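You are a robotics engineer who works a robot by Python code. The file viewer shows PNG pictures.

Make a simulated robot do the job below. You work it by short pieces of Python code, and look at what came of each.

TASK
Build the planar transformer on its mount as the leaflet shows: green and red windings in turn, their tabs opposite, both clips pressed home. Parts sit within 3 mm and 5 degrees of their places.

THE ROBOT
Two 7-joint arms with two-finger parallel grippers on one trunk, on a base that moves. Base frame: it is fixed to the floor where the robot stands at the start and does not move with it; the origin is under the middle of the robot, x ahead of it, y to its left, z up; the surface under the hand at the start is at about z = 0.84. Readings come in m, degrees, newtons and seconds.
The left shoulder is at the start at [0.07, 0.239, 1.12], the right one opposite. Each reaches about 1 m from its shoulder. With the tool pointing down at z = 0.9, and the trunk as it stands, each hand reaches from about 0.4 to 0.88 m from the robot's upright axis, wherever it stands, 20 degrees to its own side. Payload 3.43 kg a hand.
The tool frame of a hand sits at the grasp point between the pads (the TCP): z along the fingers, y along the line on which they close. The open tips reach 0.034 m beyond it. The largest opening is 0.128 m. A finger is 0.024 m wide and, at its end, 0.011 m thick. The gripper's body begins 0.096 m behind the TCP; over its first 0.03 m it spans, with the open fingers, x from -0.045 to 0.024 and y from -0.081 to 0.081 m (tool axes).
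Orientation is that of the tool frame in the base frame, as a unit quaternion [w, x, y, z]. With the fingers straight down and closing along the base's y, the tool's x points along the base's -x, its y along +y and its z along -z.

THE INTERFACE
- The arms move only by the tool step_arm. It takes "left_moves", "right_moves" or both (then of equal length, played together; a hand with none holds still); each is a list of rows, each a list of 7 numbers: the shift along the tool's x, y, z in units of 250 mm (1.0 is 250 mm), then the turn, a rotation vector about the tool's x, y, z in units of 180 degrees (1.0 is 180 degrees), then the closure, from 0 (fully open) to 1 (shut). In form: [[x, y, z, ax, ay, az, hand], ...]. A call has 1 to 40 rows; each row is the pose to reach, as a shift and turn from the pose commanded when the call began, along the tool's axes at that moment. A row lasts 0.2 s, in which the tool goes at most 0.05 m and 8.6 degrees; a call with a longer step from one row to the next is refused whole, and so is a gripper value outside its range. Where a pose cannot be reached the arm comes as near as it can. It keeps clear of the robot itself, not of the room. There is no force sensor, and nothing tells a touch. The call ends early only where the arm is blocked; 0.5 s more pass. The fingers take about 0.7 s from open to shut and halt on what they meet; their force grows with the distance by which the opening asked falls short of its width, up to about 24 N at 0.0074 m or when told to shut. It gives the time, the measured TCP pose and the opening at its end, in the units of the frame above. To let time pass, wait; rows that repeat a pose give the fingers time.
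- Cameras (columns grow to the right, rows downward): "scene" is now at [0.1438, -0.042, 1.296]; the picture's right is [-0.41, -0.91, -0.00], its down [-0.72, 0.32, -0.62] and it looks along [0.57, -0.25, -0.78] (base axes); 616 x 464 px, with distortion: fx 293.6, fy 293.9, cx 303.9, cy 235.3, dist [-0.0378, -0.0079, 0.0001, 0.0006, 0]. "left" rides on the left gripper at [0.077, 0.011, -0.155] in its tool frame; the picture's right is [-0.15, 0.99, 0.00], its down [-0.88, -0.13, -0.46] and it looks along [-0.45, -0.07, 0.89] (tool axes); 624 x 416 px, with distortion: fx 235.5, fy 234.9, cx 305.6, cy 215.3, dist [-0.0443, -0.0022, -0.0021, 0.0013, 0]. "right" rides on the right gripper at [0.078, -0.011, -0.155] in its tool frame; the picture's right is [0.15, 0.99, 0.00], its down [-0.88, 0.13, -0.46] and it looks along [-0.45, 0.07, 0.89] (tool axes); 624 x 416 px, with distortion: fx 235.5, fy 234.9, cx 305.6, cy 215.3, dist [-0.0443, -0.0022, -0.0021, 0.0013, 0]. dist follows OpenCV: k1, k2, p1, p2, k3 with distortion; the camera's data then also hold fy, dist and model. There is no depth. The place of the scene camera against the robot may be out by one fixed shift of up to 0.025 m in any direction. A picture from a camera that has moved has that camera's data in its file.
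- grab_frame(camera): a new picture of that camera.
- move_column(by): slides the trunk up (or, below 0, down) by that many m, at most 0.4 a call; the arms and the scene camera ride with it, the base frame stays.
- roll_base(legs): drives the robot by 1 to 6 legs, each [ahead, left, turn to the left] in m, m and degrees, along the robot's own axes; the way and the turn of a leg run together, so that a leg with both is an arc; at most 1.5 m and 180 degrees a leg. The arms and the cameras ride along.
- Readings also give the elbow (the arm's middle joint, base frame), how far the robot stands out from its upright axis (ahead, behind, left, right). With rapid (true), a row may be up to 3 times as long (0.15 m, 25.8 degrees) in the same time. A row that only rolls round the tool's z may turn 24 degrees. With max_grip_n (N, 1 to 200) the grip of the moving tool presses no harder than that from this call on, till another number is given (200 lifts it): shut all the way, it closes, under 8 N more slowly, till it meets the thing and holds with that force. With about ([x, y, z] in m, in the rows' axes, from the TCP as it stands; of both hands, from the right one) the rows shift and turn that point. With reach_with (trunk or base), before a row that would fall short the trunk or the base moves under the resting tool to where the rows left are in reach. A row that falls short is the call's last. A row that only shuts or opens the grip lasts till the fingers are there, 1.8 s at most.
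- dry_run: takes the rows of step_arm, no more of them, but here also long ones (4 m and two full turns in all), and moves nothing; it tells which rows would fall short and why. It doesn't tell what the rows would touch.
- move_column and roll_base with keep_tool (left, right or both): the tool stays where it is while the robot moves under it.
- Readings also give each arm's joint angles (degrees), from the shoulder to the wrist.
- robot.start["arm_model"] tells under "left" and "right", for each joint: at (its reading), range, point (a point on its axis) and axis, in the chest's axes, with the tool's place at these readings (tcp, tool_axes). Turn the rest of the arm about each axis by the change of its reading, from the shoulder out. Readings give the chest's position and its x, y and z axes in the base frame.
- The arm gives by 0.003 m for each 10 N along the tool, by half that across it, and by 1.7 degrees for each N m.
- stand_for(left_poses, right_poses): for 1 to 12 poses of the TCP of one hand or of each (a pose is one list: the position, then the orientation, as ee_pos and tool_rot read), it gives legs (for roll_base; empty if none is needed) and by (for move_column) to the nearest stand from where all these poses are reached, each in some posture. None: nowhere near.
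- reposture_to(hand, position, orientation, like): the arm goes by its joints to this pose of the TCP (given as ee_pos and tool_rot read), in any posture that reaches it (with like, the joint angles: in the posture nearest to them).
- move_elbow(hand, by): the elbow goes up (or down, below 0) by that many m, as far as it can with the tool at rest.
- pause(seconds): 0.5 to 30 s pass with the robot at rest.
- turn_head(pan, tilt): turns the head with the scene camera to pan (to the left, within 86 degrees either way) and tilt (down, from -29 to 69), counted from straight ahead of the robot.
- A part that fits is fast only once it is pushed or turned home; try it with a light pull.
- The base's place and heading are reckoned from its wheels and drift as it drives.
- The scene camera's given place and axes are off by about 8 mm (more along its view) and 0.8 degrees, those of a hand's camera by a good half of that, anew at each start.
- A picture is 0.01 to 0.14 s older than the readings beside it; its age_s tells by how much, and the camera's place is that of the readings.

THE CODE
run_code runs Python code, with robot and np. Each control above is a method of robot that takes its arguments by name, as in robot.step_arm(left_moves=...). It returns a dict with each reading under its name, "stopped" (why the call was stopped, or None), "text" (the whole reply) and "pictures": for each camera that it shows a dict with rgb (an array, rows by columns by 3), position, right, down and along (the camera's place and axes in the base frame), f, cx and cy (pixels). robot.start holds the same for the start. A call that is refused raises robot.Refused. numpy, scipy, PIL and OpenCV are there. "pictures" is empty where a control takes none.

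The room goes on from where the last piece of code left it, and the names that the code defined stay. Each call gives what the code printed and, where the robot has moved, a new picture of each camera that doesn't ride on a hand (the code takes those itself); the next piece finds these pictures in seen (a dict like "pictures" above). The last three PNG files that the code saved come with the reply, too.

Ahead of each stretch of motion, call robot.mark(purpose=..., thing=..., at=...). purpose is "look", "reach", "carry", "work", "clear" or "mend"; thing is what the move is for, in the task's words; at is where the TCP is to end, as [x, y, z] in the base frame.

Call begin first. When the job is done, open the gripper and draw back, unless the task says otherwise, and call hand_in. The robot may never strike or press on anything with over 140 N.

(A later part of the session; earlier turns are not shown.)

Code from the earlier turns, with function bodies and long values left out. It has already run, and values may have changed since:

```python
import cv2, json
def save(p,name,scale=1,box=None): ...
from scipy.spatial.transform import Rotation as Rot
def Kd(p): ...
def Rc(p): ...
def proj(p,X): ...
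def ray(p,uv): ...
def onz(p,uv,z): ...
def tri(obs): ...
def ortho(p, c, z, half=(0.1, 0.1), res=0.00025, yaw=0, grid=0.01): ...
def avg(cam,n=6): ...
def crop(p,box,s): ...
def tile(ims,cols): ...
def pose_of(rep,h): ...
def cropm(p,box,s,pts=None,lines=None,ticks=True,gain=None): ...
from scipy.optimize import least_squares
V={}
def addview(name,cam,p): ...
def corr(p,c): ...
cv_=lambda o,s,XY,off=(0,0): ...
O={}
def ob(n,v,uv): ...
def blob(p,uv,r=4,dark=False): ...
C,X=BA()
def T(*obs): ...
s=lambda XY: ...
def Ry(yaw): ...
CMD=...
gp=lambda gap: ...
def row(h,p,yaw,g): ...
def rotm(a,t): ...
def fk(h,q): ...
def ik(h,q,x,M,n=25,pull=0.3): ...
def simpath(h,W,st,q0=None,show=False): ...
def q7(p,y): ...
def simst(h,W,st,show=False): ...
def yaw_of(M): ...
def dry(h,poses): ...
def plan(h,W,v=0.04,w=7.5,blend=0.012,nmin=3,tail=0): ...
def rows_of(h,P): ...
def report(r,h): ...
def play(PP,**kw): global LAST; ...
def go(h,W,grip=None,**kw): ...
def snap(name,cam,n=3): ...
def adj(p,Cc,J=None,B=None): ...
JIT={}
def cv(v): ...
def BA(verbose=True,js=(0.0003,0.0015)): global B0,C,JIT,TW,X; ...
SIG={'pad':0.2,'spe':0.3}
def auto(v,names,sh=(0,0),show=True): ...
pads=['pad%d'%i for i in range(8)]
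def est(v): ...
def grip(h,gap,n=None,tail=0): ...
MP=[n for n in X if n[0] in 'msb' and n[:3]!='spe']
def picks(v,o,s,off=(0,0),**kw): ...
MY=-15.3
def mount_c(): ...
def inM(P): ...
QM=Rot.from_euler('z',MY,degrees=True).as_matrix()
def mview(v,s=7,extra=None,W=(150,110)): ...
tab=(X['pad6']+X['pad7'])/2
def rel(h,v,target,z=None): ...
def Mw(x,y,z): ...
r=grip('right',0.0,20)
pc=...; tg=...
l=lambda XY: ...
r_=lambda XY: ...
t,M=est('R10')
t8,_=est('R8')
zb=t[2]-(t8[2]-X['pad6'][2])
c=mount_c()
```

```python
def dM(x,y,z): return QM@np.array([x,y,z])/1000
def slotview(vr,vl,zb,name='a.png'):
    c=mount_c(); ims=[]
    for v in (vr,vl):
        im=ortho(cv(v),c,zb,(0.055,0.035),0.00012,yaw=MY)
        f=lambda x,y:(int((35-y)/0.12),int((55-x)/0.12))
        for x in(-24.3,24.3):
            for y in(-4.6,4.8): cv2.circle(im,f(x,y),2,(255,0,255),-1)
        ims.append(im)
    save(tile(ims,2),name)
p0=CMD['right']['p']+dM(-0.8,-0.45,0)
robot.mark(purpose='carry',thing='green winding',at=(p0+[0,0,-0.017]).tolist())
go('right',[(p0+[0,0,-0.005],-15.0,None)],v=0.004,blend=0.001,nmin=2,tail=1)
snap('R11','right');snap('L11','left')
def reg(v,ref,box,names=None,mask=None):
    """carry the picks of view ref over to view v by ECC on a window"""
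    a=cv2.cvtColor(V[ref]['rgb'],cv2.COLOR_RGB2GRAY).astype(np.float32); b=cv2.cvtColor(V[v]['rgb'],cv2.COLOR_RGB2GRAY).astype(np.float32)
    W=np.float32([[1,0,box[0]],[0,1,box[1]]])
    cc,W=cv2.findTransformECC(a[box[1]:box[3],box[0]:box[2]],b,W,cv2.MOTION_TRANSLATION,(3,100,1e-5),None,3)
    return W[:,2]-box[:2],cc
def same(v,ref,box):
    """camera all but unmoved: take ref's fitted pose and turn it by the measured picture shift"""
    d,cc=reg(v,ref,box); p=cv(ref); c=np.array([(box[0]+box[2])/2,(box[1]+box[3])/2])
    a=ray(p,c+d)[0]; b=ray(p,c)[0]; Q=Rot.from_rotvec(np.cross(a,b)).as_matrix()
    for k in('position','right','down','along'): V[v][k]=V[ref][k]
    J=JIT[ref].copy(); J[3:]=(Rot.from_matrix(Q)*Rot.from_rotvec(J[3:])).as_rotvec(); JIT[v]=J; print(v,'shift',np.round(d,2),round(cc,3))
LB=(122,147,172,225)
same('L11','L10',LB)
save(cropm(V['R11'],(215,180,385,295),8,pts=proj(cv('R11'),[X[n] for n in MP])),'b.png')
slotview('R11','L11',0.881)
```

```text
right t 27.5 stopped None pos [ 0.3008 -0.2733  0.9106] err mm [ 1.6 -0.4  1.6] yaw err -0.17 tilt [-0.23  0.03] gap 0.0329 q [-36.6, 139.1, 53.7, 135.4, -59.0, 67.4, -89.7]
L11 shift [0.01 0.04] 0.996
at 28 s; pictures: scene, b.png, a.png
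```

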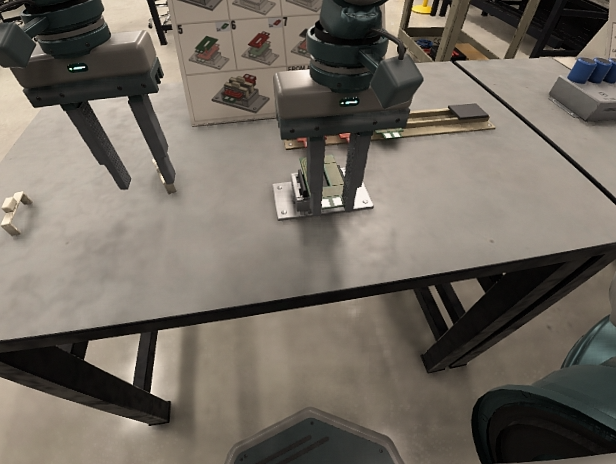

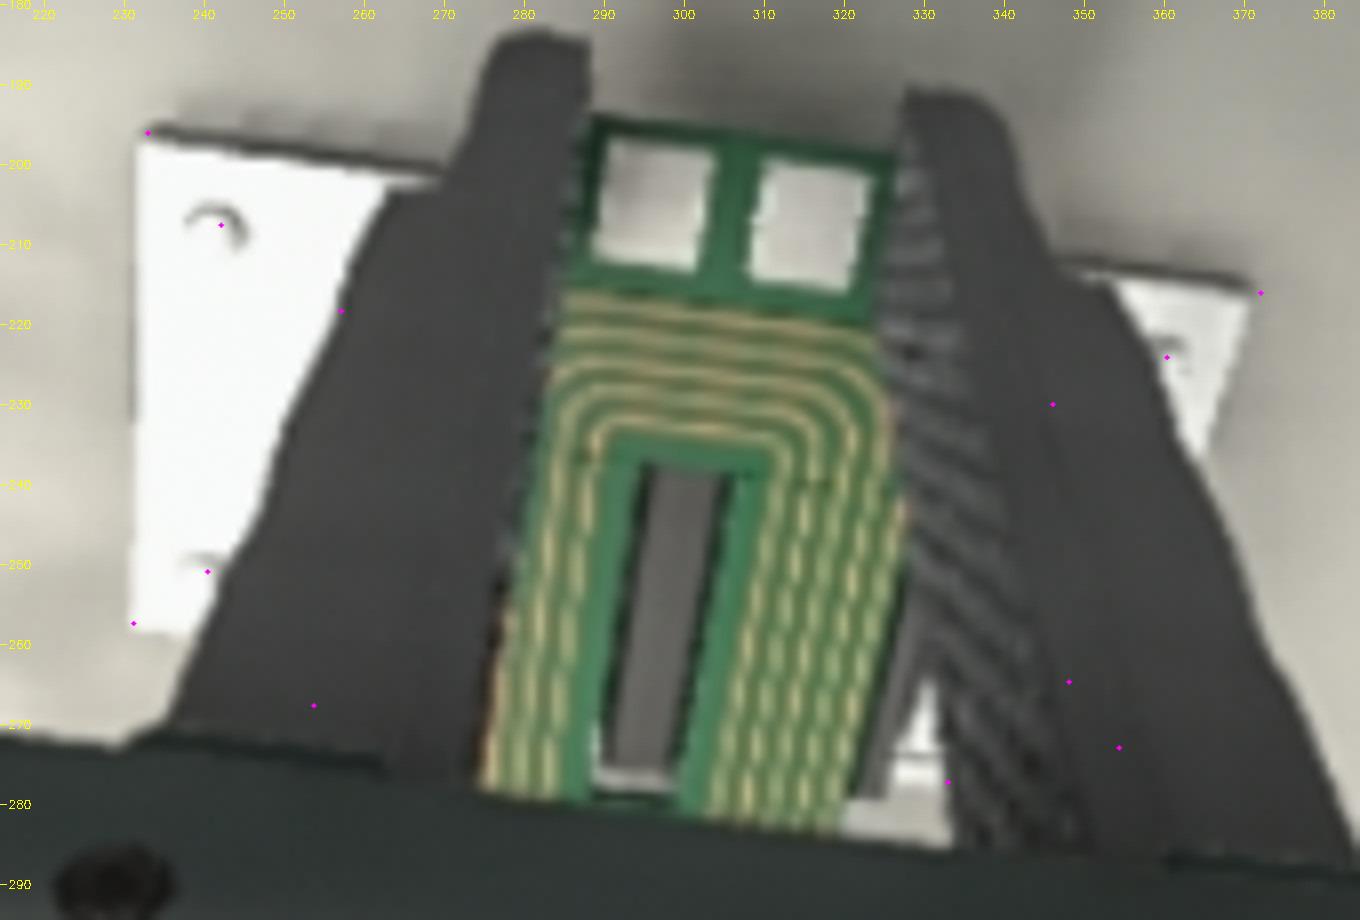

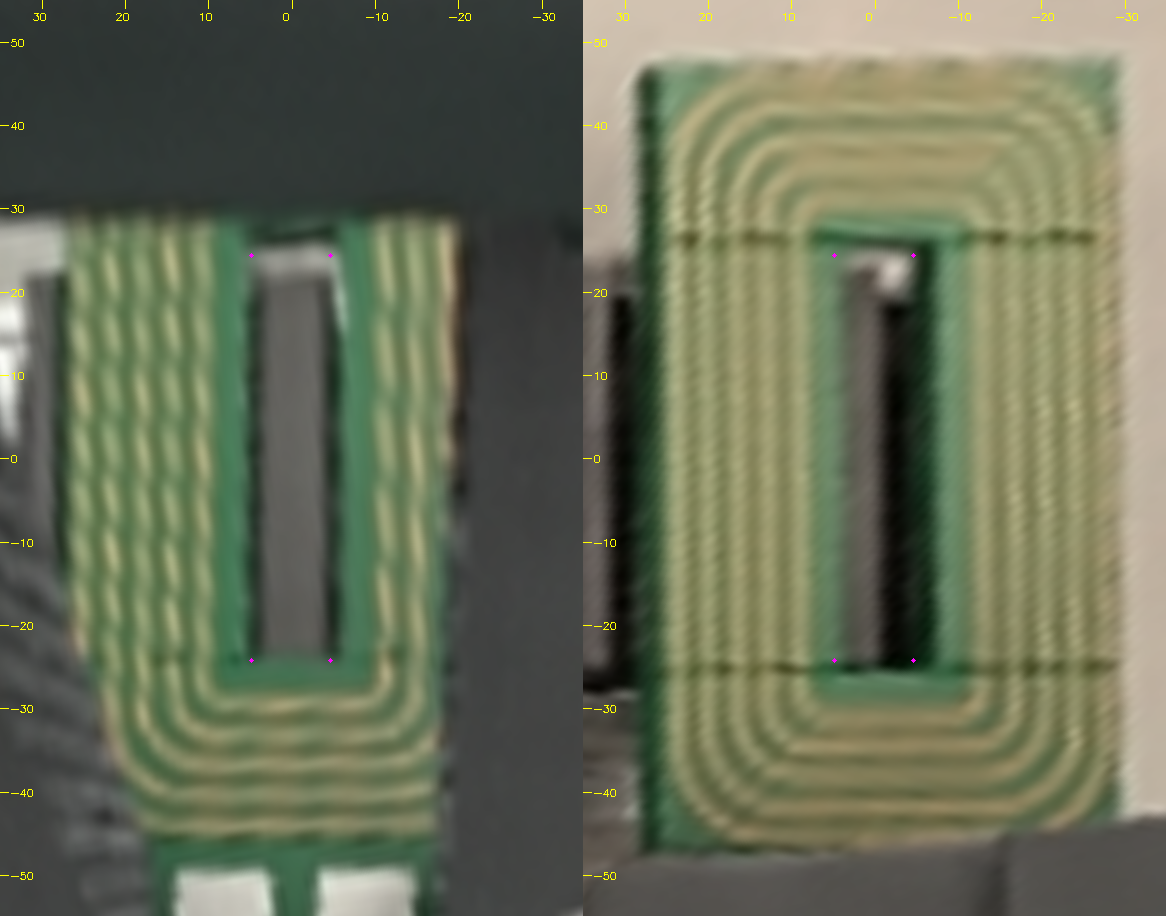

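```python
p0=CMD['right']['p']
go('right',[(p0+[0,0,-0.0132],None,None)],v=0.004,blend=0.001,tail=1)
snap('R12','right');snap('L12','left');same('L12','L10',LB)
save(cropm(V['R12'],(215,180,385,295),8,pts=proj(cv('R12'),[X[n] for n in MP])),'b.png')
slotview('R12','L12',0.869)
save(mview('L12',8,W=(170,130)),'c.png')
```

```text
right t 29.0 stopped None pos [ 0.2989 -0.2725  0.8981] err mm [-0.3  0.4  2.3] yaw err -0.17 tilt [-0.1   0.13] gap 0.0329 q [-37.6, 139.4, 52.8, 136.4, -61.0, 65.8, -88.5]
L12 shift [0.04 0.12] 0.996
L12 origin [ 12 128] scale 8
at 29 s; pictures: scene, b.png, a.png, c.png
```

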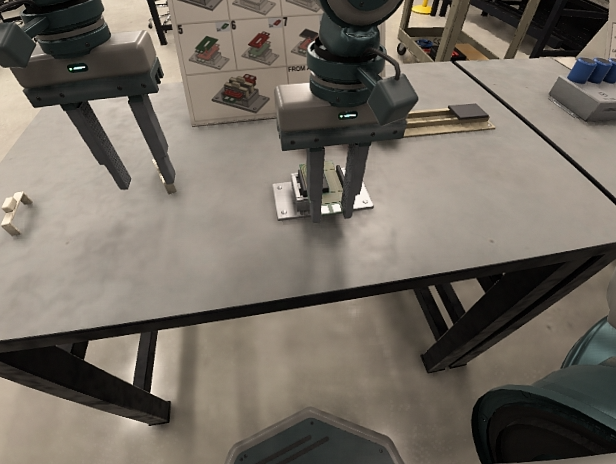

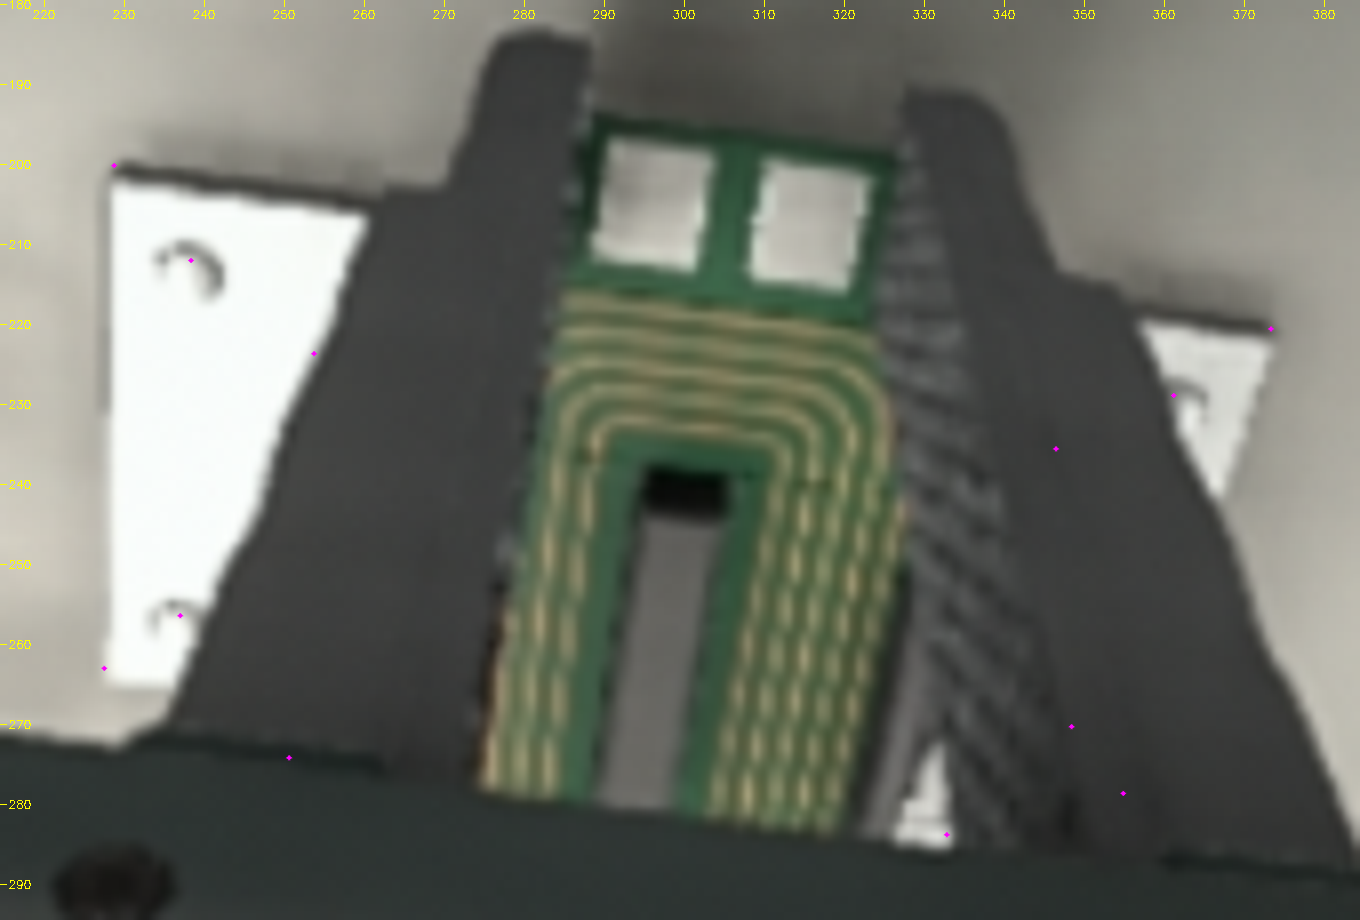

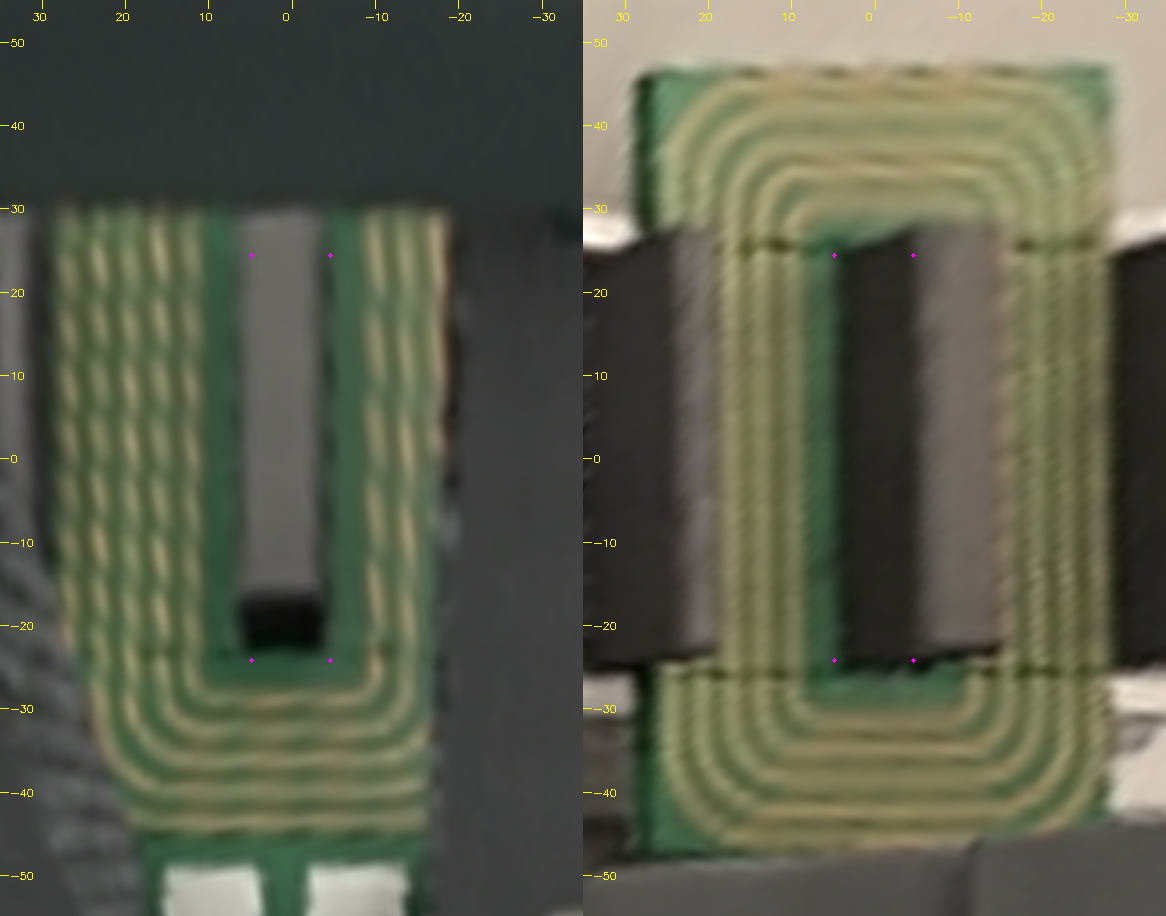

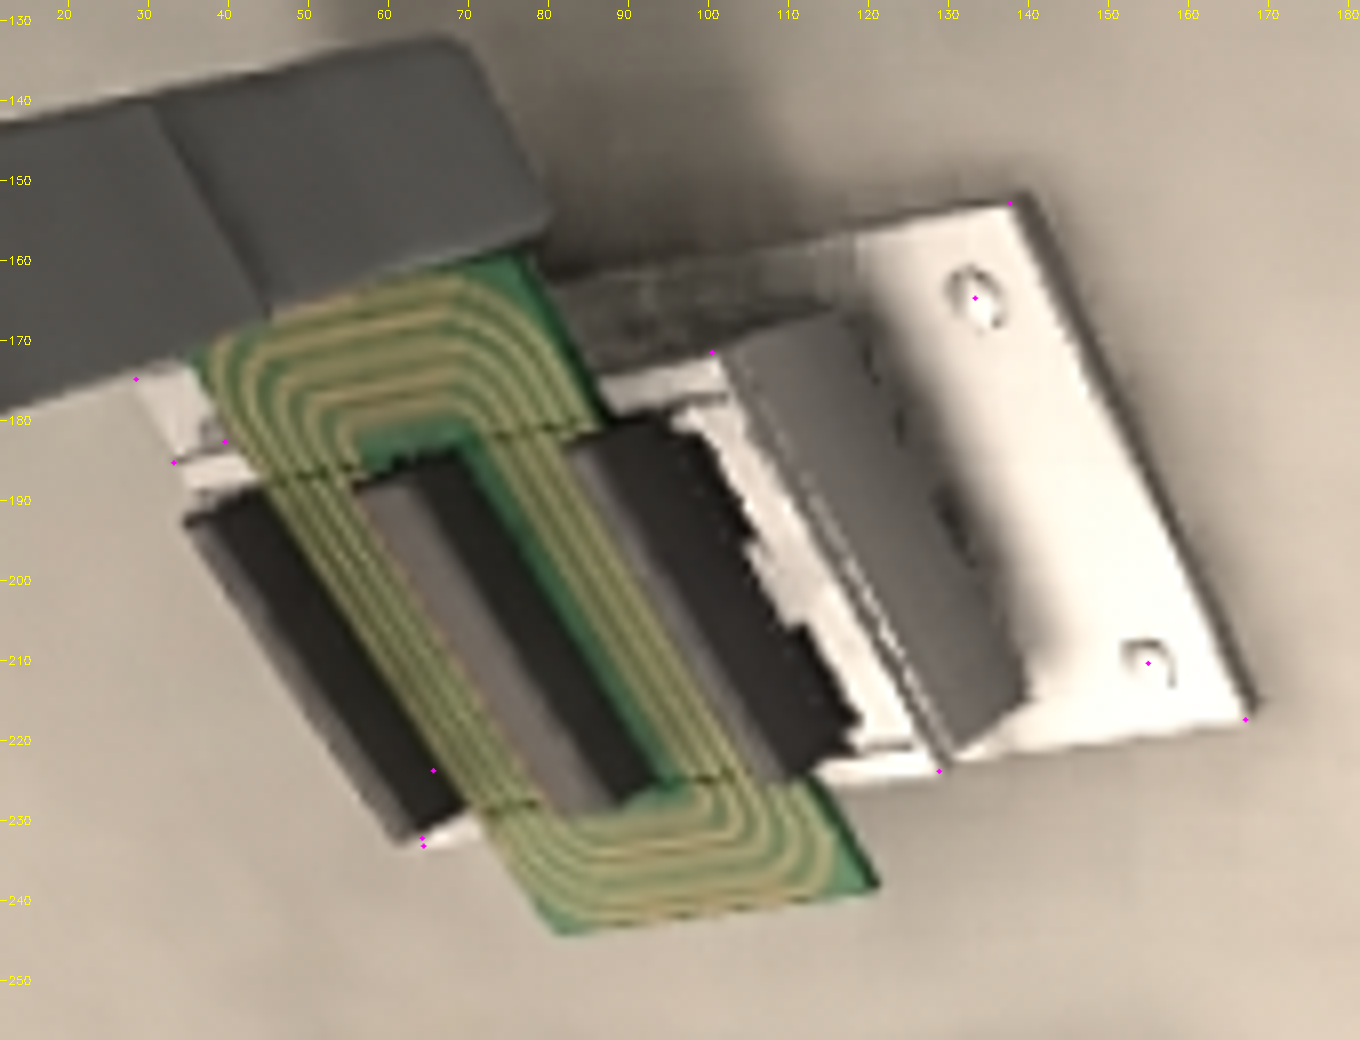

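```python
robot.mark(purpose='clear',thing='green winding',at=(CMD['right']['p']+[0,0,0.04]).tolist())
grip('right',0.05)
p0=CMD['right']['p']
tab=(X['pad2']+X['pad3'])/2; tg=tab+dM(-4.5,0,0); tg[2]=0.902; pc=tg+[0.001,0,-0.0003]
robot.mark(purpose='reach',thing='red winding',at=tg.tolist())
go('right',[(p0+[0,0,0.045],None,None),(pc+[0,0,0.035],-15.3,None),(pc,None,None)],v=0.035,blend=0.01)
snap('R13','right');snap('L13','left');snap('S13','scene');same('L13','L10',LB)
auto('R13',pads[:6]); 
def fitview(v,js=(0.0007,0.002)):
    ns=[n for n in O if v in O[n] and n in X]; P=np.array([X[n] for n in ns]); uv=np.array([O[n][v] for n in ns]); sg=np.array([SIG.get(n[:3],0.4) for n in ns])[:,None]
    f=lambda J:np.r_[((proj(adj(V[v],C[V[v]['cam']],J),P)-uv)/sg).ravel(),J/np.array([js[0]]*3+[js[1]]*3)]
    s=least_squares(f,np.zeros(6),x_scale=0.001,loss='soft_l1',f_scale=2); JIT[v]=s.x
    print(v,'jit',np.round(s.x[:3]*1000,1),np.round(np.degrees(s.x[3:]),2),'max res px',np.round(np.abs(f(s.x)[:-6].reshape(-1,2)*sg).max(),2))
fitview('R13'); t,M=est('R13'); print(inM(t),yaw_of(M),inM(tab))
save(ortho(cv('R13'),tab+QM@[0.04,0,0],tab[2],(0.07,0.05),0.00016,yaw=MY),'a.png')
save(mview('L13',6,W=(170,130)),'c.png')
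```

```text
right t 29.6 stopped None pos [ 0.3002 -0.2733  0.8968] err mm [ 1.  -0.4  1. ] yaw err -0.06 tilt [-0.08  0.24] gap 0.05 q [-37.7, 139.3, 52.7, 136.5, -61.2, 65.7, -88.5]
right t 32.1 stopped None pos [ 0.4468 -0.406   0.9014] err mm [ 1.9  0.4 -0.3] yaw err 0.24 tilt [-0.2   0.26] gap 0.05 q [-43.7, 130.3, 47.2, 109.4, -64.5, 77.4, -119.2]
L13 shift [ 0.28 -0.23] 0.903
R13 pad0 [-1.3  1.1]; R13 pad1 [-1.2  1.1]; R13 pad2 [-1.8  1.3]; R13 pad3 [-1.1  1.6]; R13 pad4 [-1.4  0.9]; R13 pad5 [-1.   0.9]; 
R13 jit [-0.6  1.  -0.2] [0.04 0.07 0.08] max res px 0.55
[114.8 -90.5 899.8] -15.02503388787039 [117.8 -90.6 856.1]
L13 origin [ 13 127] scale 6
at 32 s; pictures: scene, a.png, c.png
```

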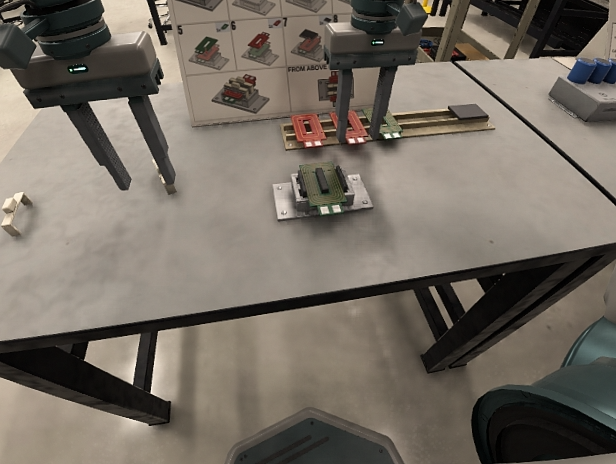

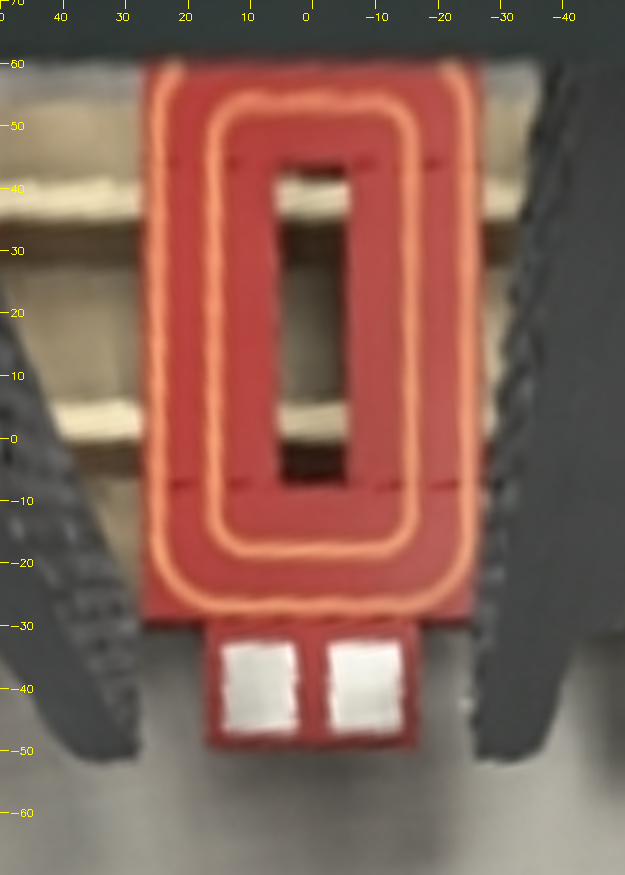

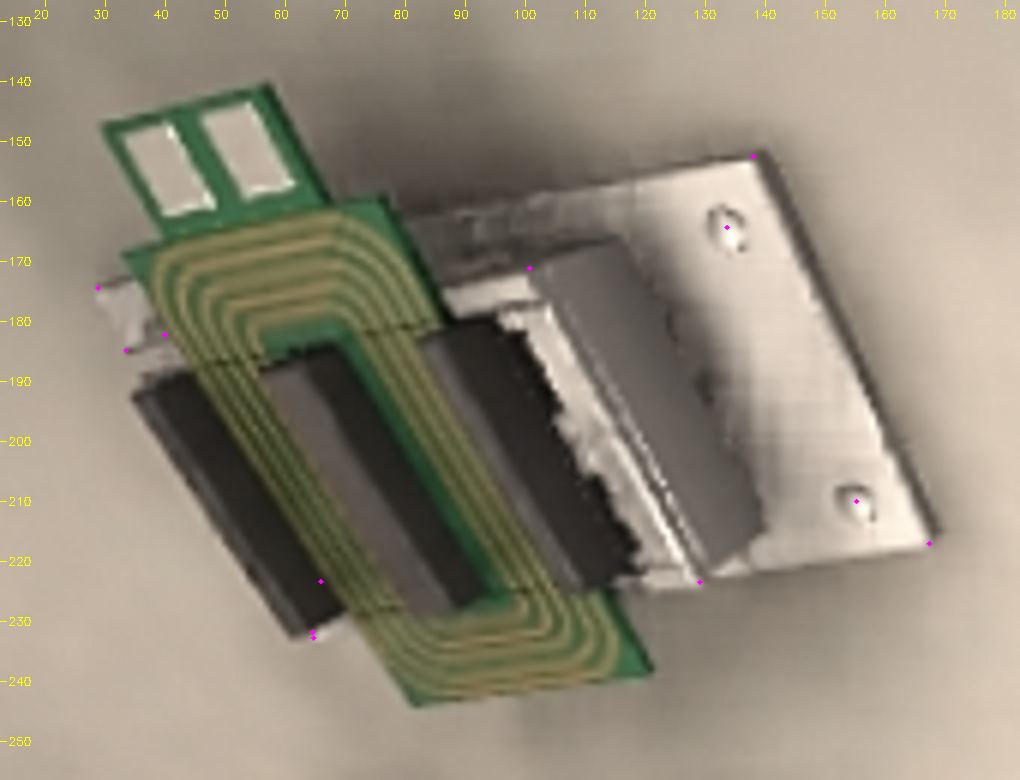

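```python
def pick_tab(v,tab,depth=28.0,yaw=None):
    tg=tab+dM(-4,0,depth); t,M=est(v); pc=rel('right',v,tg); y=V[v]['cmd']['yaw']+(MY-yaw_of(M))
    robot.mark(purpose='reach',thing=THING,at=tg.tolist())
    go('right',[(pc+[0,0,0.006],y,None),(pc,None,None)],v=0.012,blend=0.002)
    return grip('right',0.0,20)
THING='red winding'
r=pick_tab('R13',tab)
snap('R14','right');auto('R14',['pad0','pad1','pad4','pad5']);fitview('R14');t14,M=est('R14');print(inM(t14),yaw_of(M))
p0=CMD['right']['p']; tg=Mw(62,0,912); pc=tg+[0,0,0]
W=[(p0+[0,0,0.018],None,None),(p0+dM(-5,8,50),-45,None),(pc+[0,0,0.022],-180,None),(pc+[0,0,0.014],-195.2,None),(pc,None,None)]
P=plan('right',W,v=0.03,w=8.2,blend=0.008,tail=1); print(len(P))
print(robot.dry_run(right_moves=rows_of('right',P))['text'])
save(V['R14'],'r.png',2)
```

```text
right t 33.2 stopped None pos [ 0.4441 -0.4064  0.8863] err mm [ 0.2 -0.1  0.3] yaw err 0.17 tilt [-0.1   0.13] gap 0.05 q [-44.6, 130.0, 46.4, 110.4, -65.6, 75.7, -118.1]
right t 34.9 stopped None pos [ 0.4443 -0.4065  0.8862] err mm [ 0.4 -0.2  0.2] yaw err 0.06 tilt [-0.29  0.39] gap 0.0332 q [-44.6, 130.0, 46.4, 110.3, -65.5, 75.8, -118.3]
R14 pad0 [0.8 0.8]; R14 pad1 [0.9 0.6]; R14 pad4 [0.3 0.7]; R14 pad5 [0.9 0.5]; 
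R14 jit [-0.3 -0.4 -0.5] [-0.06  0.05 -0.01] max res px 0.38
[114.  -91.3 884.9] -15.619875516835508
26
every row is in reach
at 35 s; pictures: scene, r.png
```

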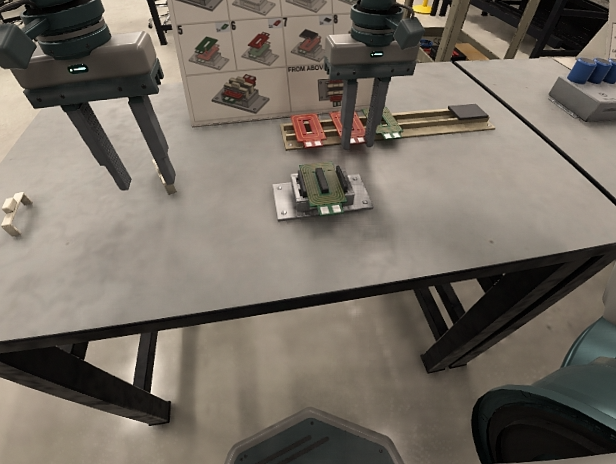

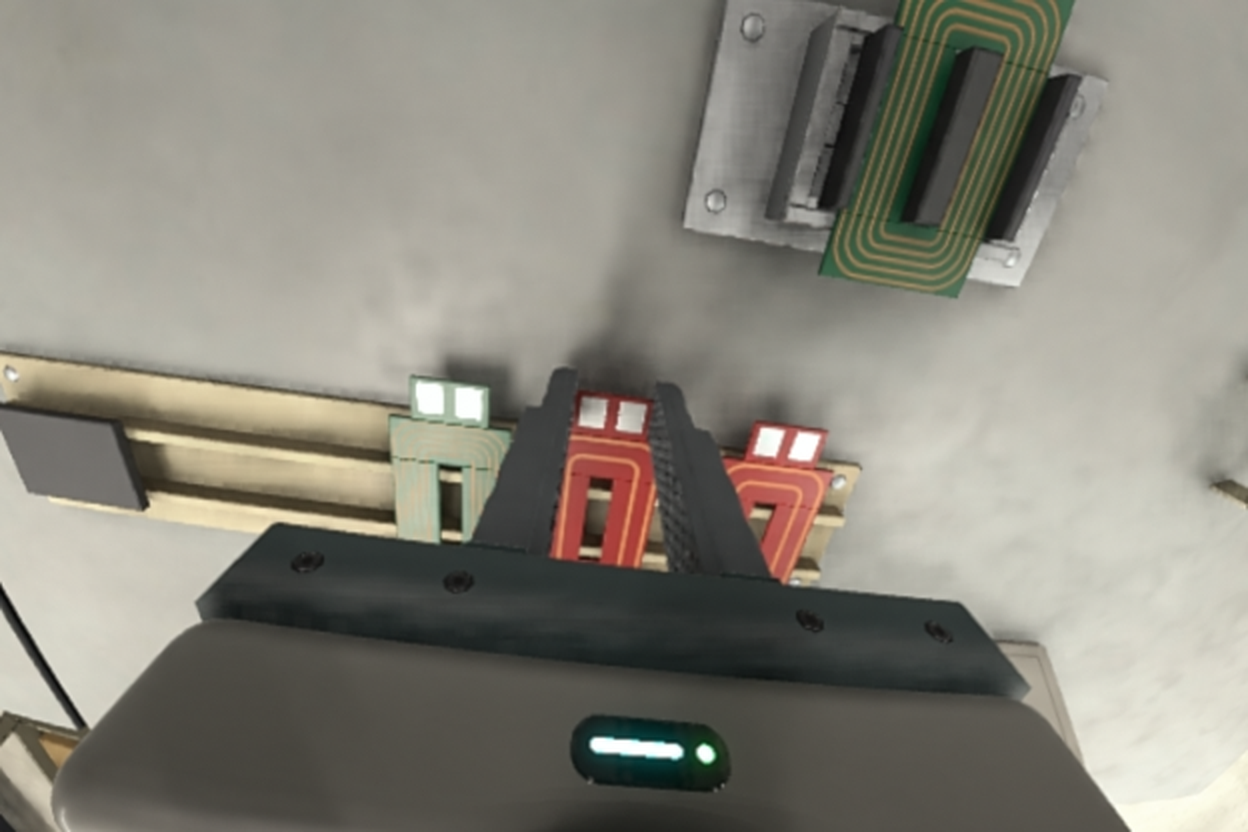

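```python
robot.mark(purpose='carry',thing='red winding',at=tg.tolist())
play({'right':P})
snap('R15','right');snap('L15','left');snap('S15','scene')
LB2=(500,125,555,215)
same('L15','L10',LB2); print(reg('L15','L10',LB), blob(V['L15'],O['speck']['L10'],5,True)-O['speck']['L10'])
save(V['R15'],'r.png',2); save(mview('L15',8,W=(170,130)),'b.png'); save(cropm(V['R15'],(215,180,385,295),8,pts=proj(cv('R15'),[X[n] for n in MP])),'a.png')
```

```text
right t 40.6 stopped None pos [ 0.418  -0.3054  0.9128] err mm [-0.3  0.1  0.8] yaw err 0.25 tilt [-0.18  0.37] gap 0.0332 q [-42.7, 140.0, 50.3, 115.7, -59.8, 71.8, 73.1]
L15 shift [0.04 0.11] 0.995
(array([ 0.51609039, -0.20385742]), 0.8635122775096864) [0.01730173 0.15021981]
L15 origin [ 12 127] scale 8
at 41 s; pictures: scene, r.png, b.png, a.png
```

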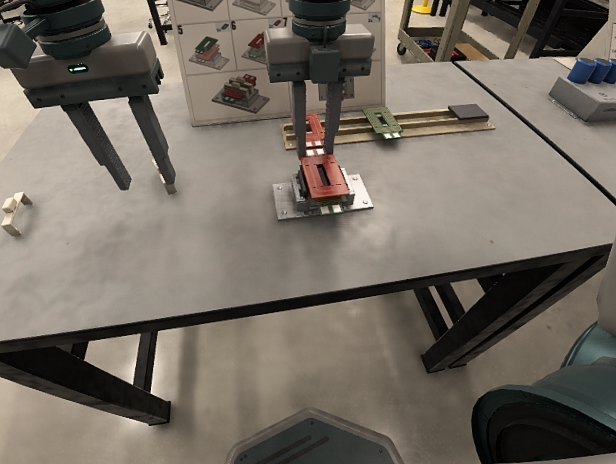

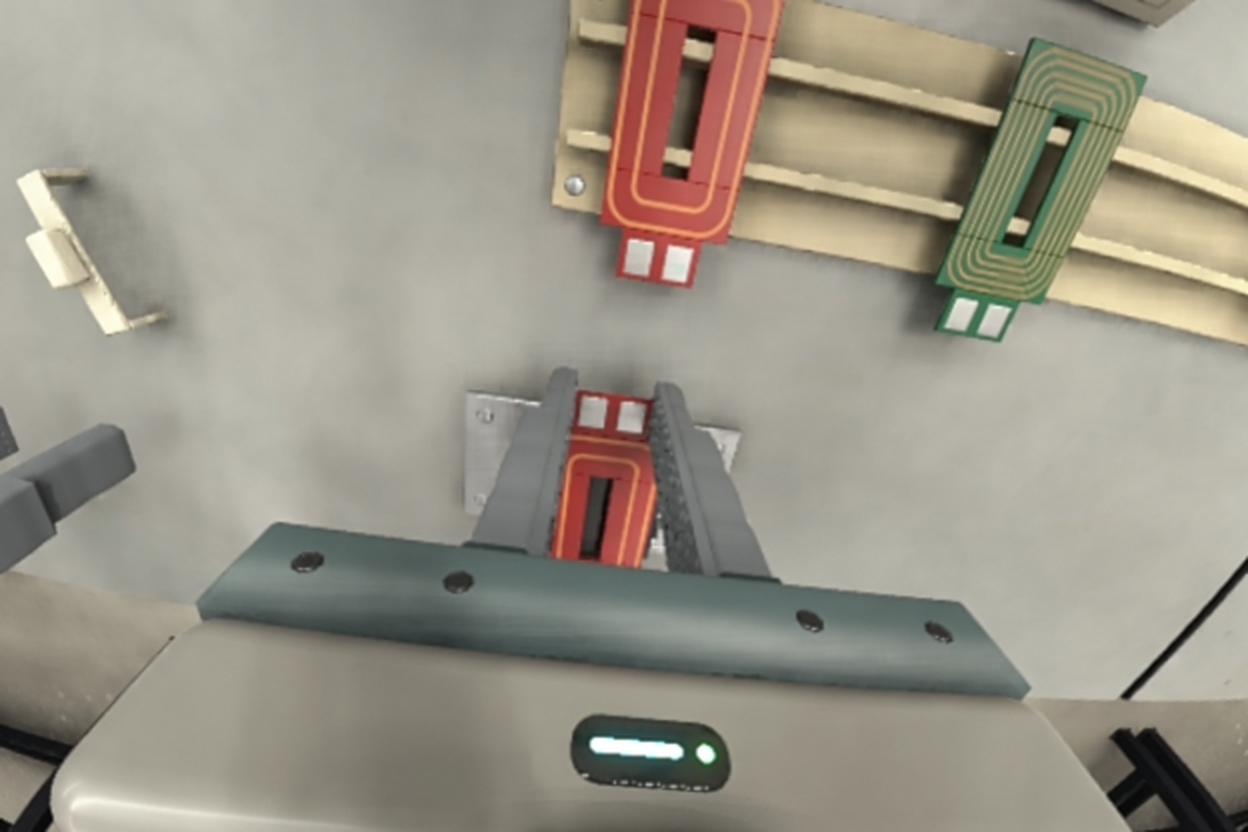

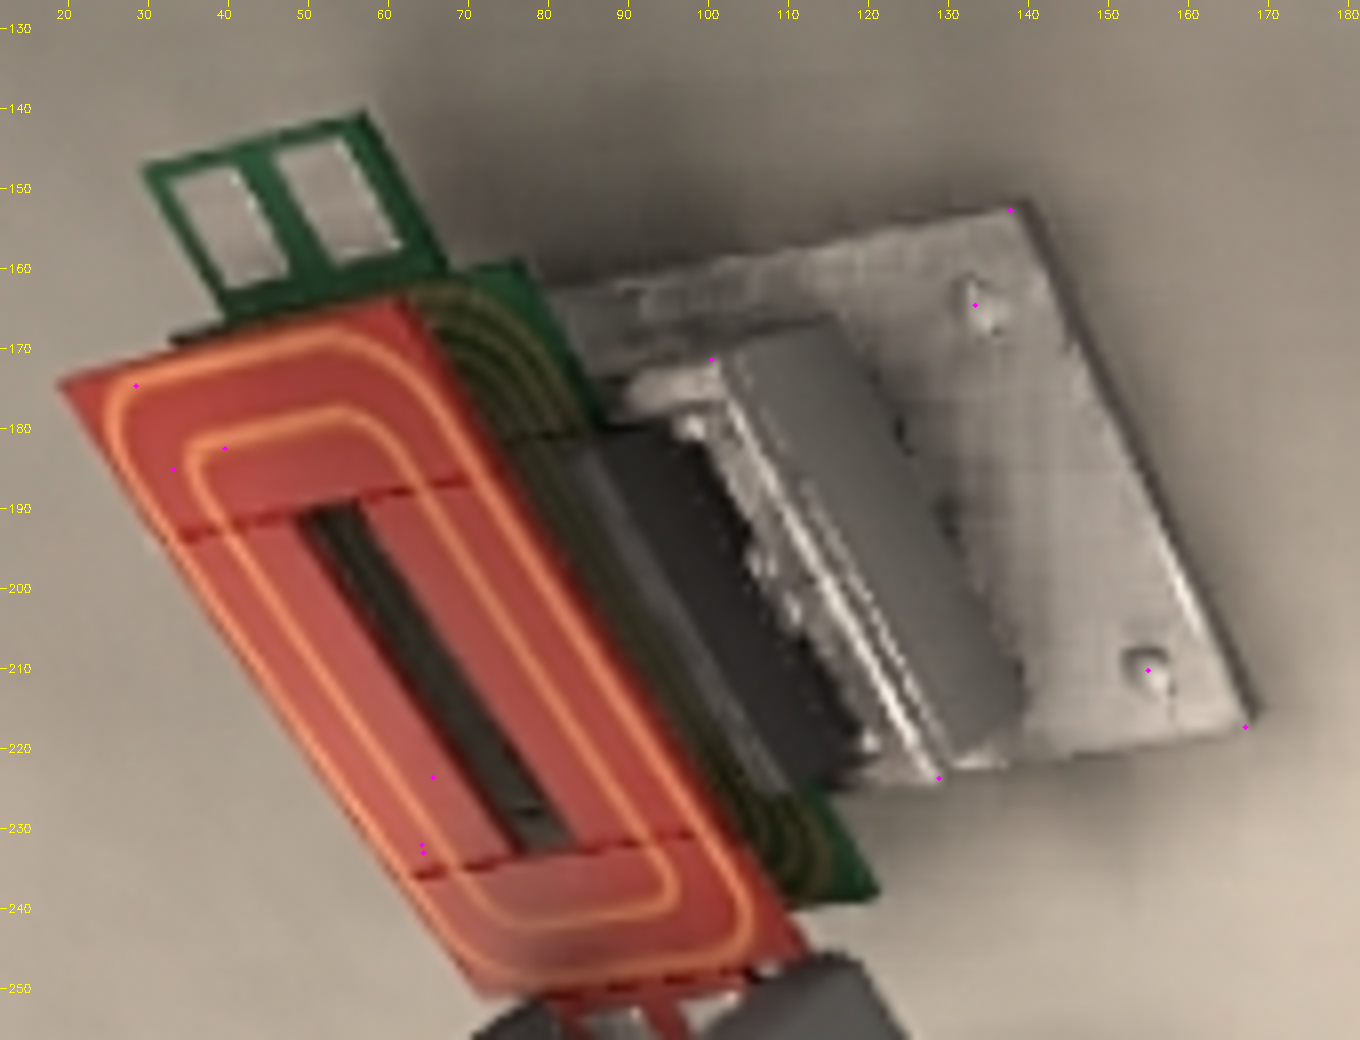

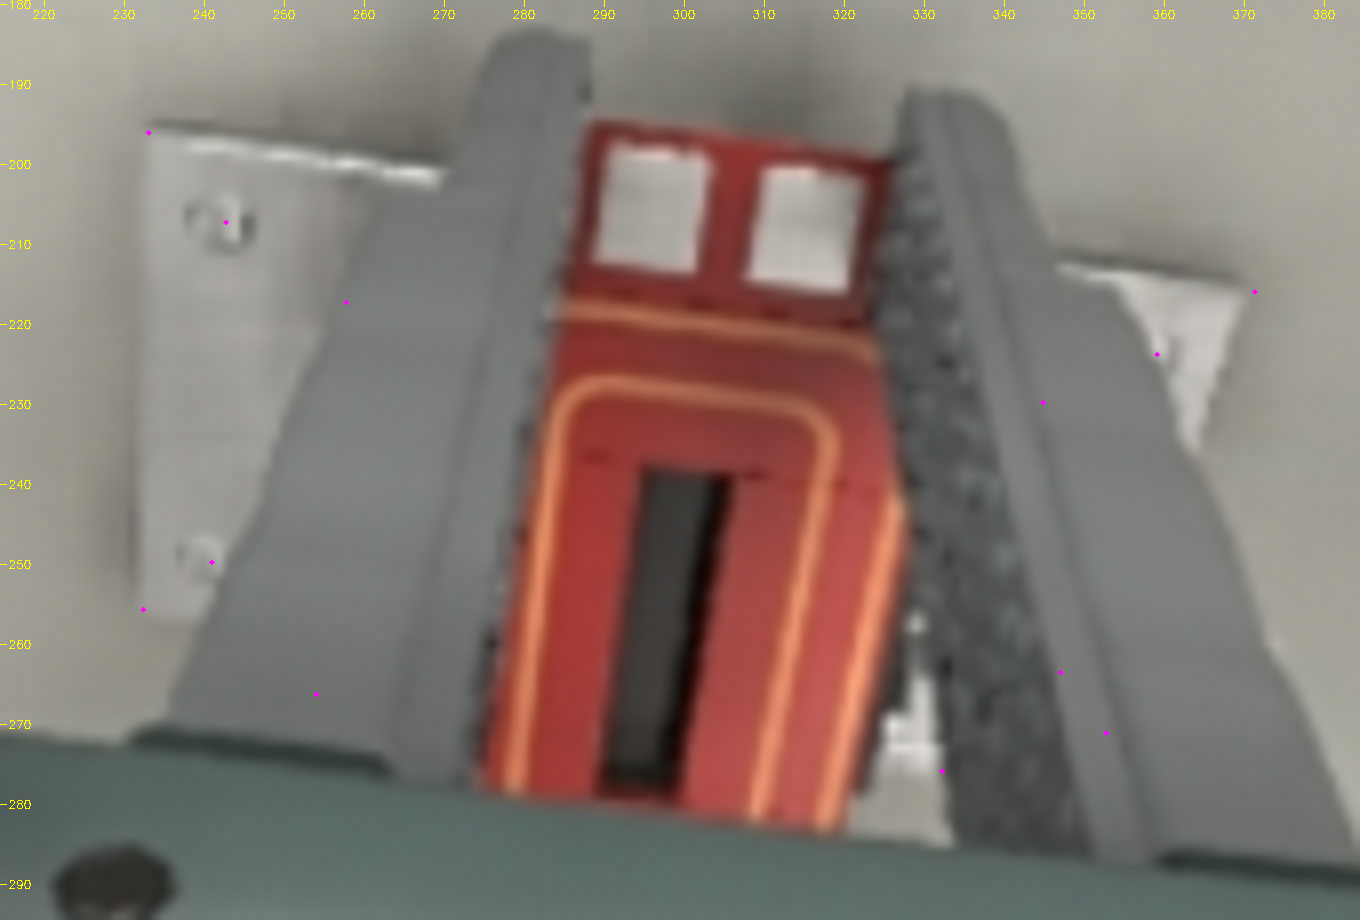

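```python
picks('R15',(215,180),8,mFL=(150,130),mFR=(1247,286),sFL=(221,224),sNL=(204,558),mNL=(137,616))
auto('R15',['pad0','pad1','pad4','pad5'])
for n in ('pad2','pad3'): O[n].pop('R13',None)
J15=JIT['L15']
BA(False,js=(0.0007,0.002))
def resame(*vs):
    for v in vs: same(v,'L10',LB2)
resame('L15')
def slot(vl,vr,L4,R4,lo=(12,127),ro=(215,180)):
    P=[]
    for a,b in zip(L4,R4):
        x,e=tri([(cv(vl),np.array(cv_(lo,8,a))),(cv(vr),np.array(cv_(ro,8,b)))]); P.append(inM(x)); print(P[-1],e)
    P=np.array(P); print('centre',P.mean(0))
slot('L15','R15',[(294,511),(358,498),(507,860),(577,849)],[(677,806),(590,798),(735,474),(641,464)])
t,M=est('R15');print('tool',inM(t),yaw_of(M),np.degrees(M[:2,2]),JIT['R15'])
for n in ['eNL','eNR','eFL','eFR']: print(n,inM(X[n]))
slotview('R15','L15',0.8855)
c=mount_c(); im=ortho(cv('R15'),c,0.878,(0.04,0.02),0.0001,yaw=MY); save(np.clip(im.astype(float)*2.5,0,255).astype(np.uint8),'b.png')
```

```text
R15 pad0 [-0.7 -0.2]; R15 pad1 [-0.9  0.4]; R15 pad4 [-0.6  0.2]; R15 pad5 [-0.5 -0.2]; 
cost 83.6 675 226 w 0.0116 B0 [-0.0001  0.0005 -0.0002]
scene [ 2.6 -5.7 15.1] [0.39 0.31 1.04] sd [1.  1.3 0.8] [0.16 0.12 0.1 ]
left [-1.7 -2.1 -0.1] [-0.64  0.19  0.07] sd [0.5 0.5 0.6] [0.12 0.1  0.08]
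right [-0.8 -0.9 -4.5] [ 0.49  0.01 -0.31] sd [0.4 0.6 0.6] [0.15 0.09 0.08]
L15 shift [0.04 0.11] 0.995
[-25.7  -6.5 884.2] [array([-0.7, -0.1]), array([-0.2, -0.5])]
[-25.9   4.7 884.8] [array([-0.4, -0.1]), array([-0.1, -0.3])]
[ 25.4  -6.4 884.8] [array([0.4, 0.1]), array([0.2, 0.3])]
[ 25.2   4.8 884.7] [array([0.1, 0. ]), array([0.1, 0.1])]
centre [-2.50000e-01 -8.50000e-01  8.84625e+02]
tool [ 6.180e+01 -1.000e-01  9.124e+02] 165.00416226415985 [-0.06791342  0.13894924] [ 7.66024026e-06 -4.11110104e-04  1.96590611e-05 -5.29260311e-04
  9.52686529e-06 -1.18676085e-04]
eNL [-24.5   4.7 878.2]
eNR [-24.1  -4.6 877.4]
eFL [ 23.9   4.9 878.3]
eFR [ 24.3  -4.4 877.7]
at 41 s; pictures: a.png, b.png
```

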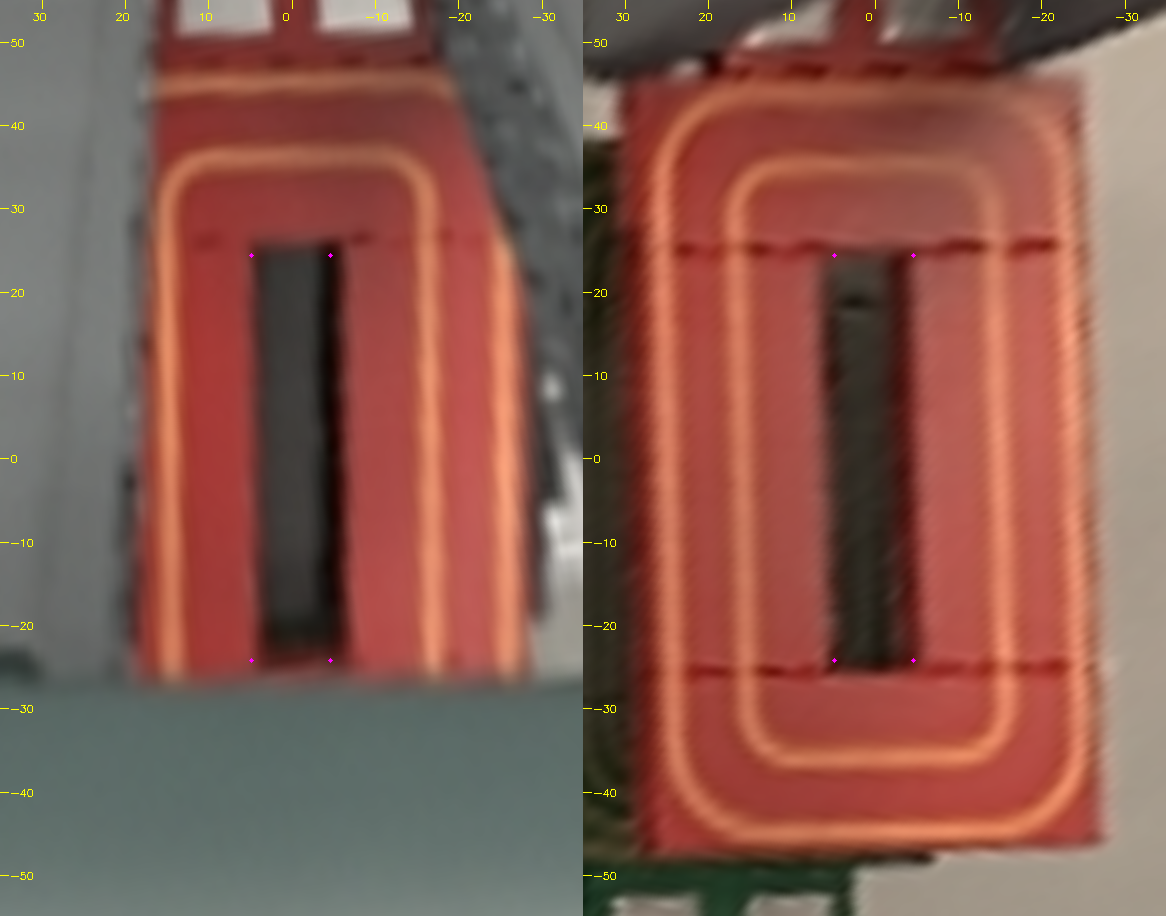

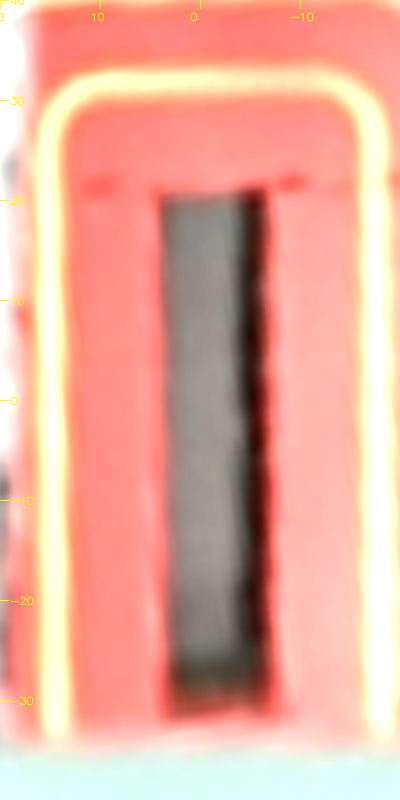

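```python
p0=CMD['right']['p']+dM(0,0.7,0)
robot.mark(purpose='carry',thing='red winding',at=(p0+[0,0,-0.013]).tolist())
go('right',[(p0+[0,0,-0.0035],CMD['right']['yaw']-0.6,None)],v=0.004,blend=0.001,nmin=2,tail=1)
snap('R16','right');snap('L16','left');resame('L16')
auto('R16',['pad0','pad1','pad4','pad5']);fitview('R16');t,M=est('R16');print('tool',inM(t),yaw_of(M))
slotview('R16','L16',t[2]-0.0283)
save(cropm(V['R16'],(265,215,345,290),12,gain=(0,130)),'b.png')
```

```text
right t 41.4 stopped None pos [ 0.4176 -0.3042  0.9098] err mm [-0.9  0.6  1.3] yaw err 0.28 tilt [-0.18  0.37] gap 0.0332 q [-42.8, 140.2, 50.1, 115.8, -59.9, 71.4, 73.8]
L16 shift [0.13 0.06] 0.991
R16 pad0 [0.1 0.6]; R16 pad1 [-0.  1.]; R16 pad4 [-0.6  0.7]; R16 pad5 [-0.5  0.4]; 
R16 jit [0.5 0.1 0.5] [-0.03 -0.04 -0.  ] max res px 0.25
tool [ 61.7   1.1 910.3] 164.51131504310177
at 41 s; pictures: scene, a.png, b.png
```

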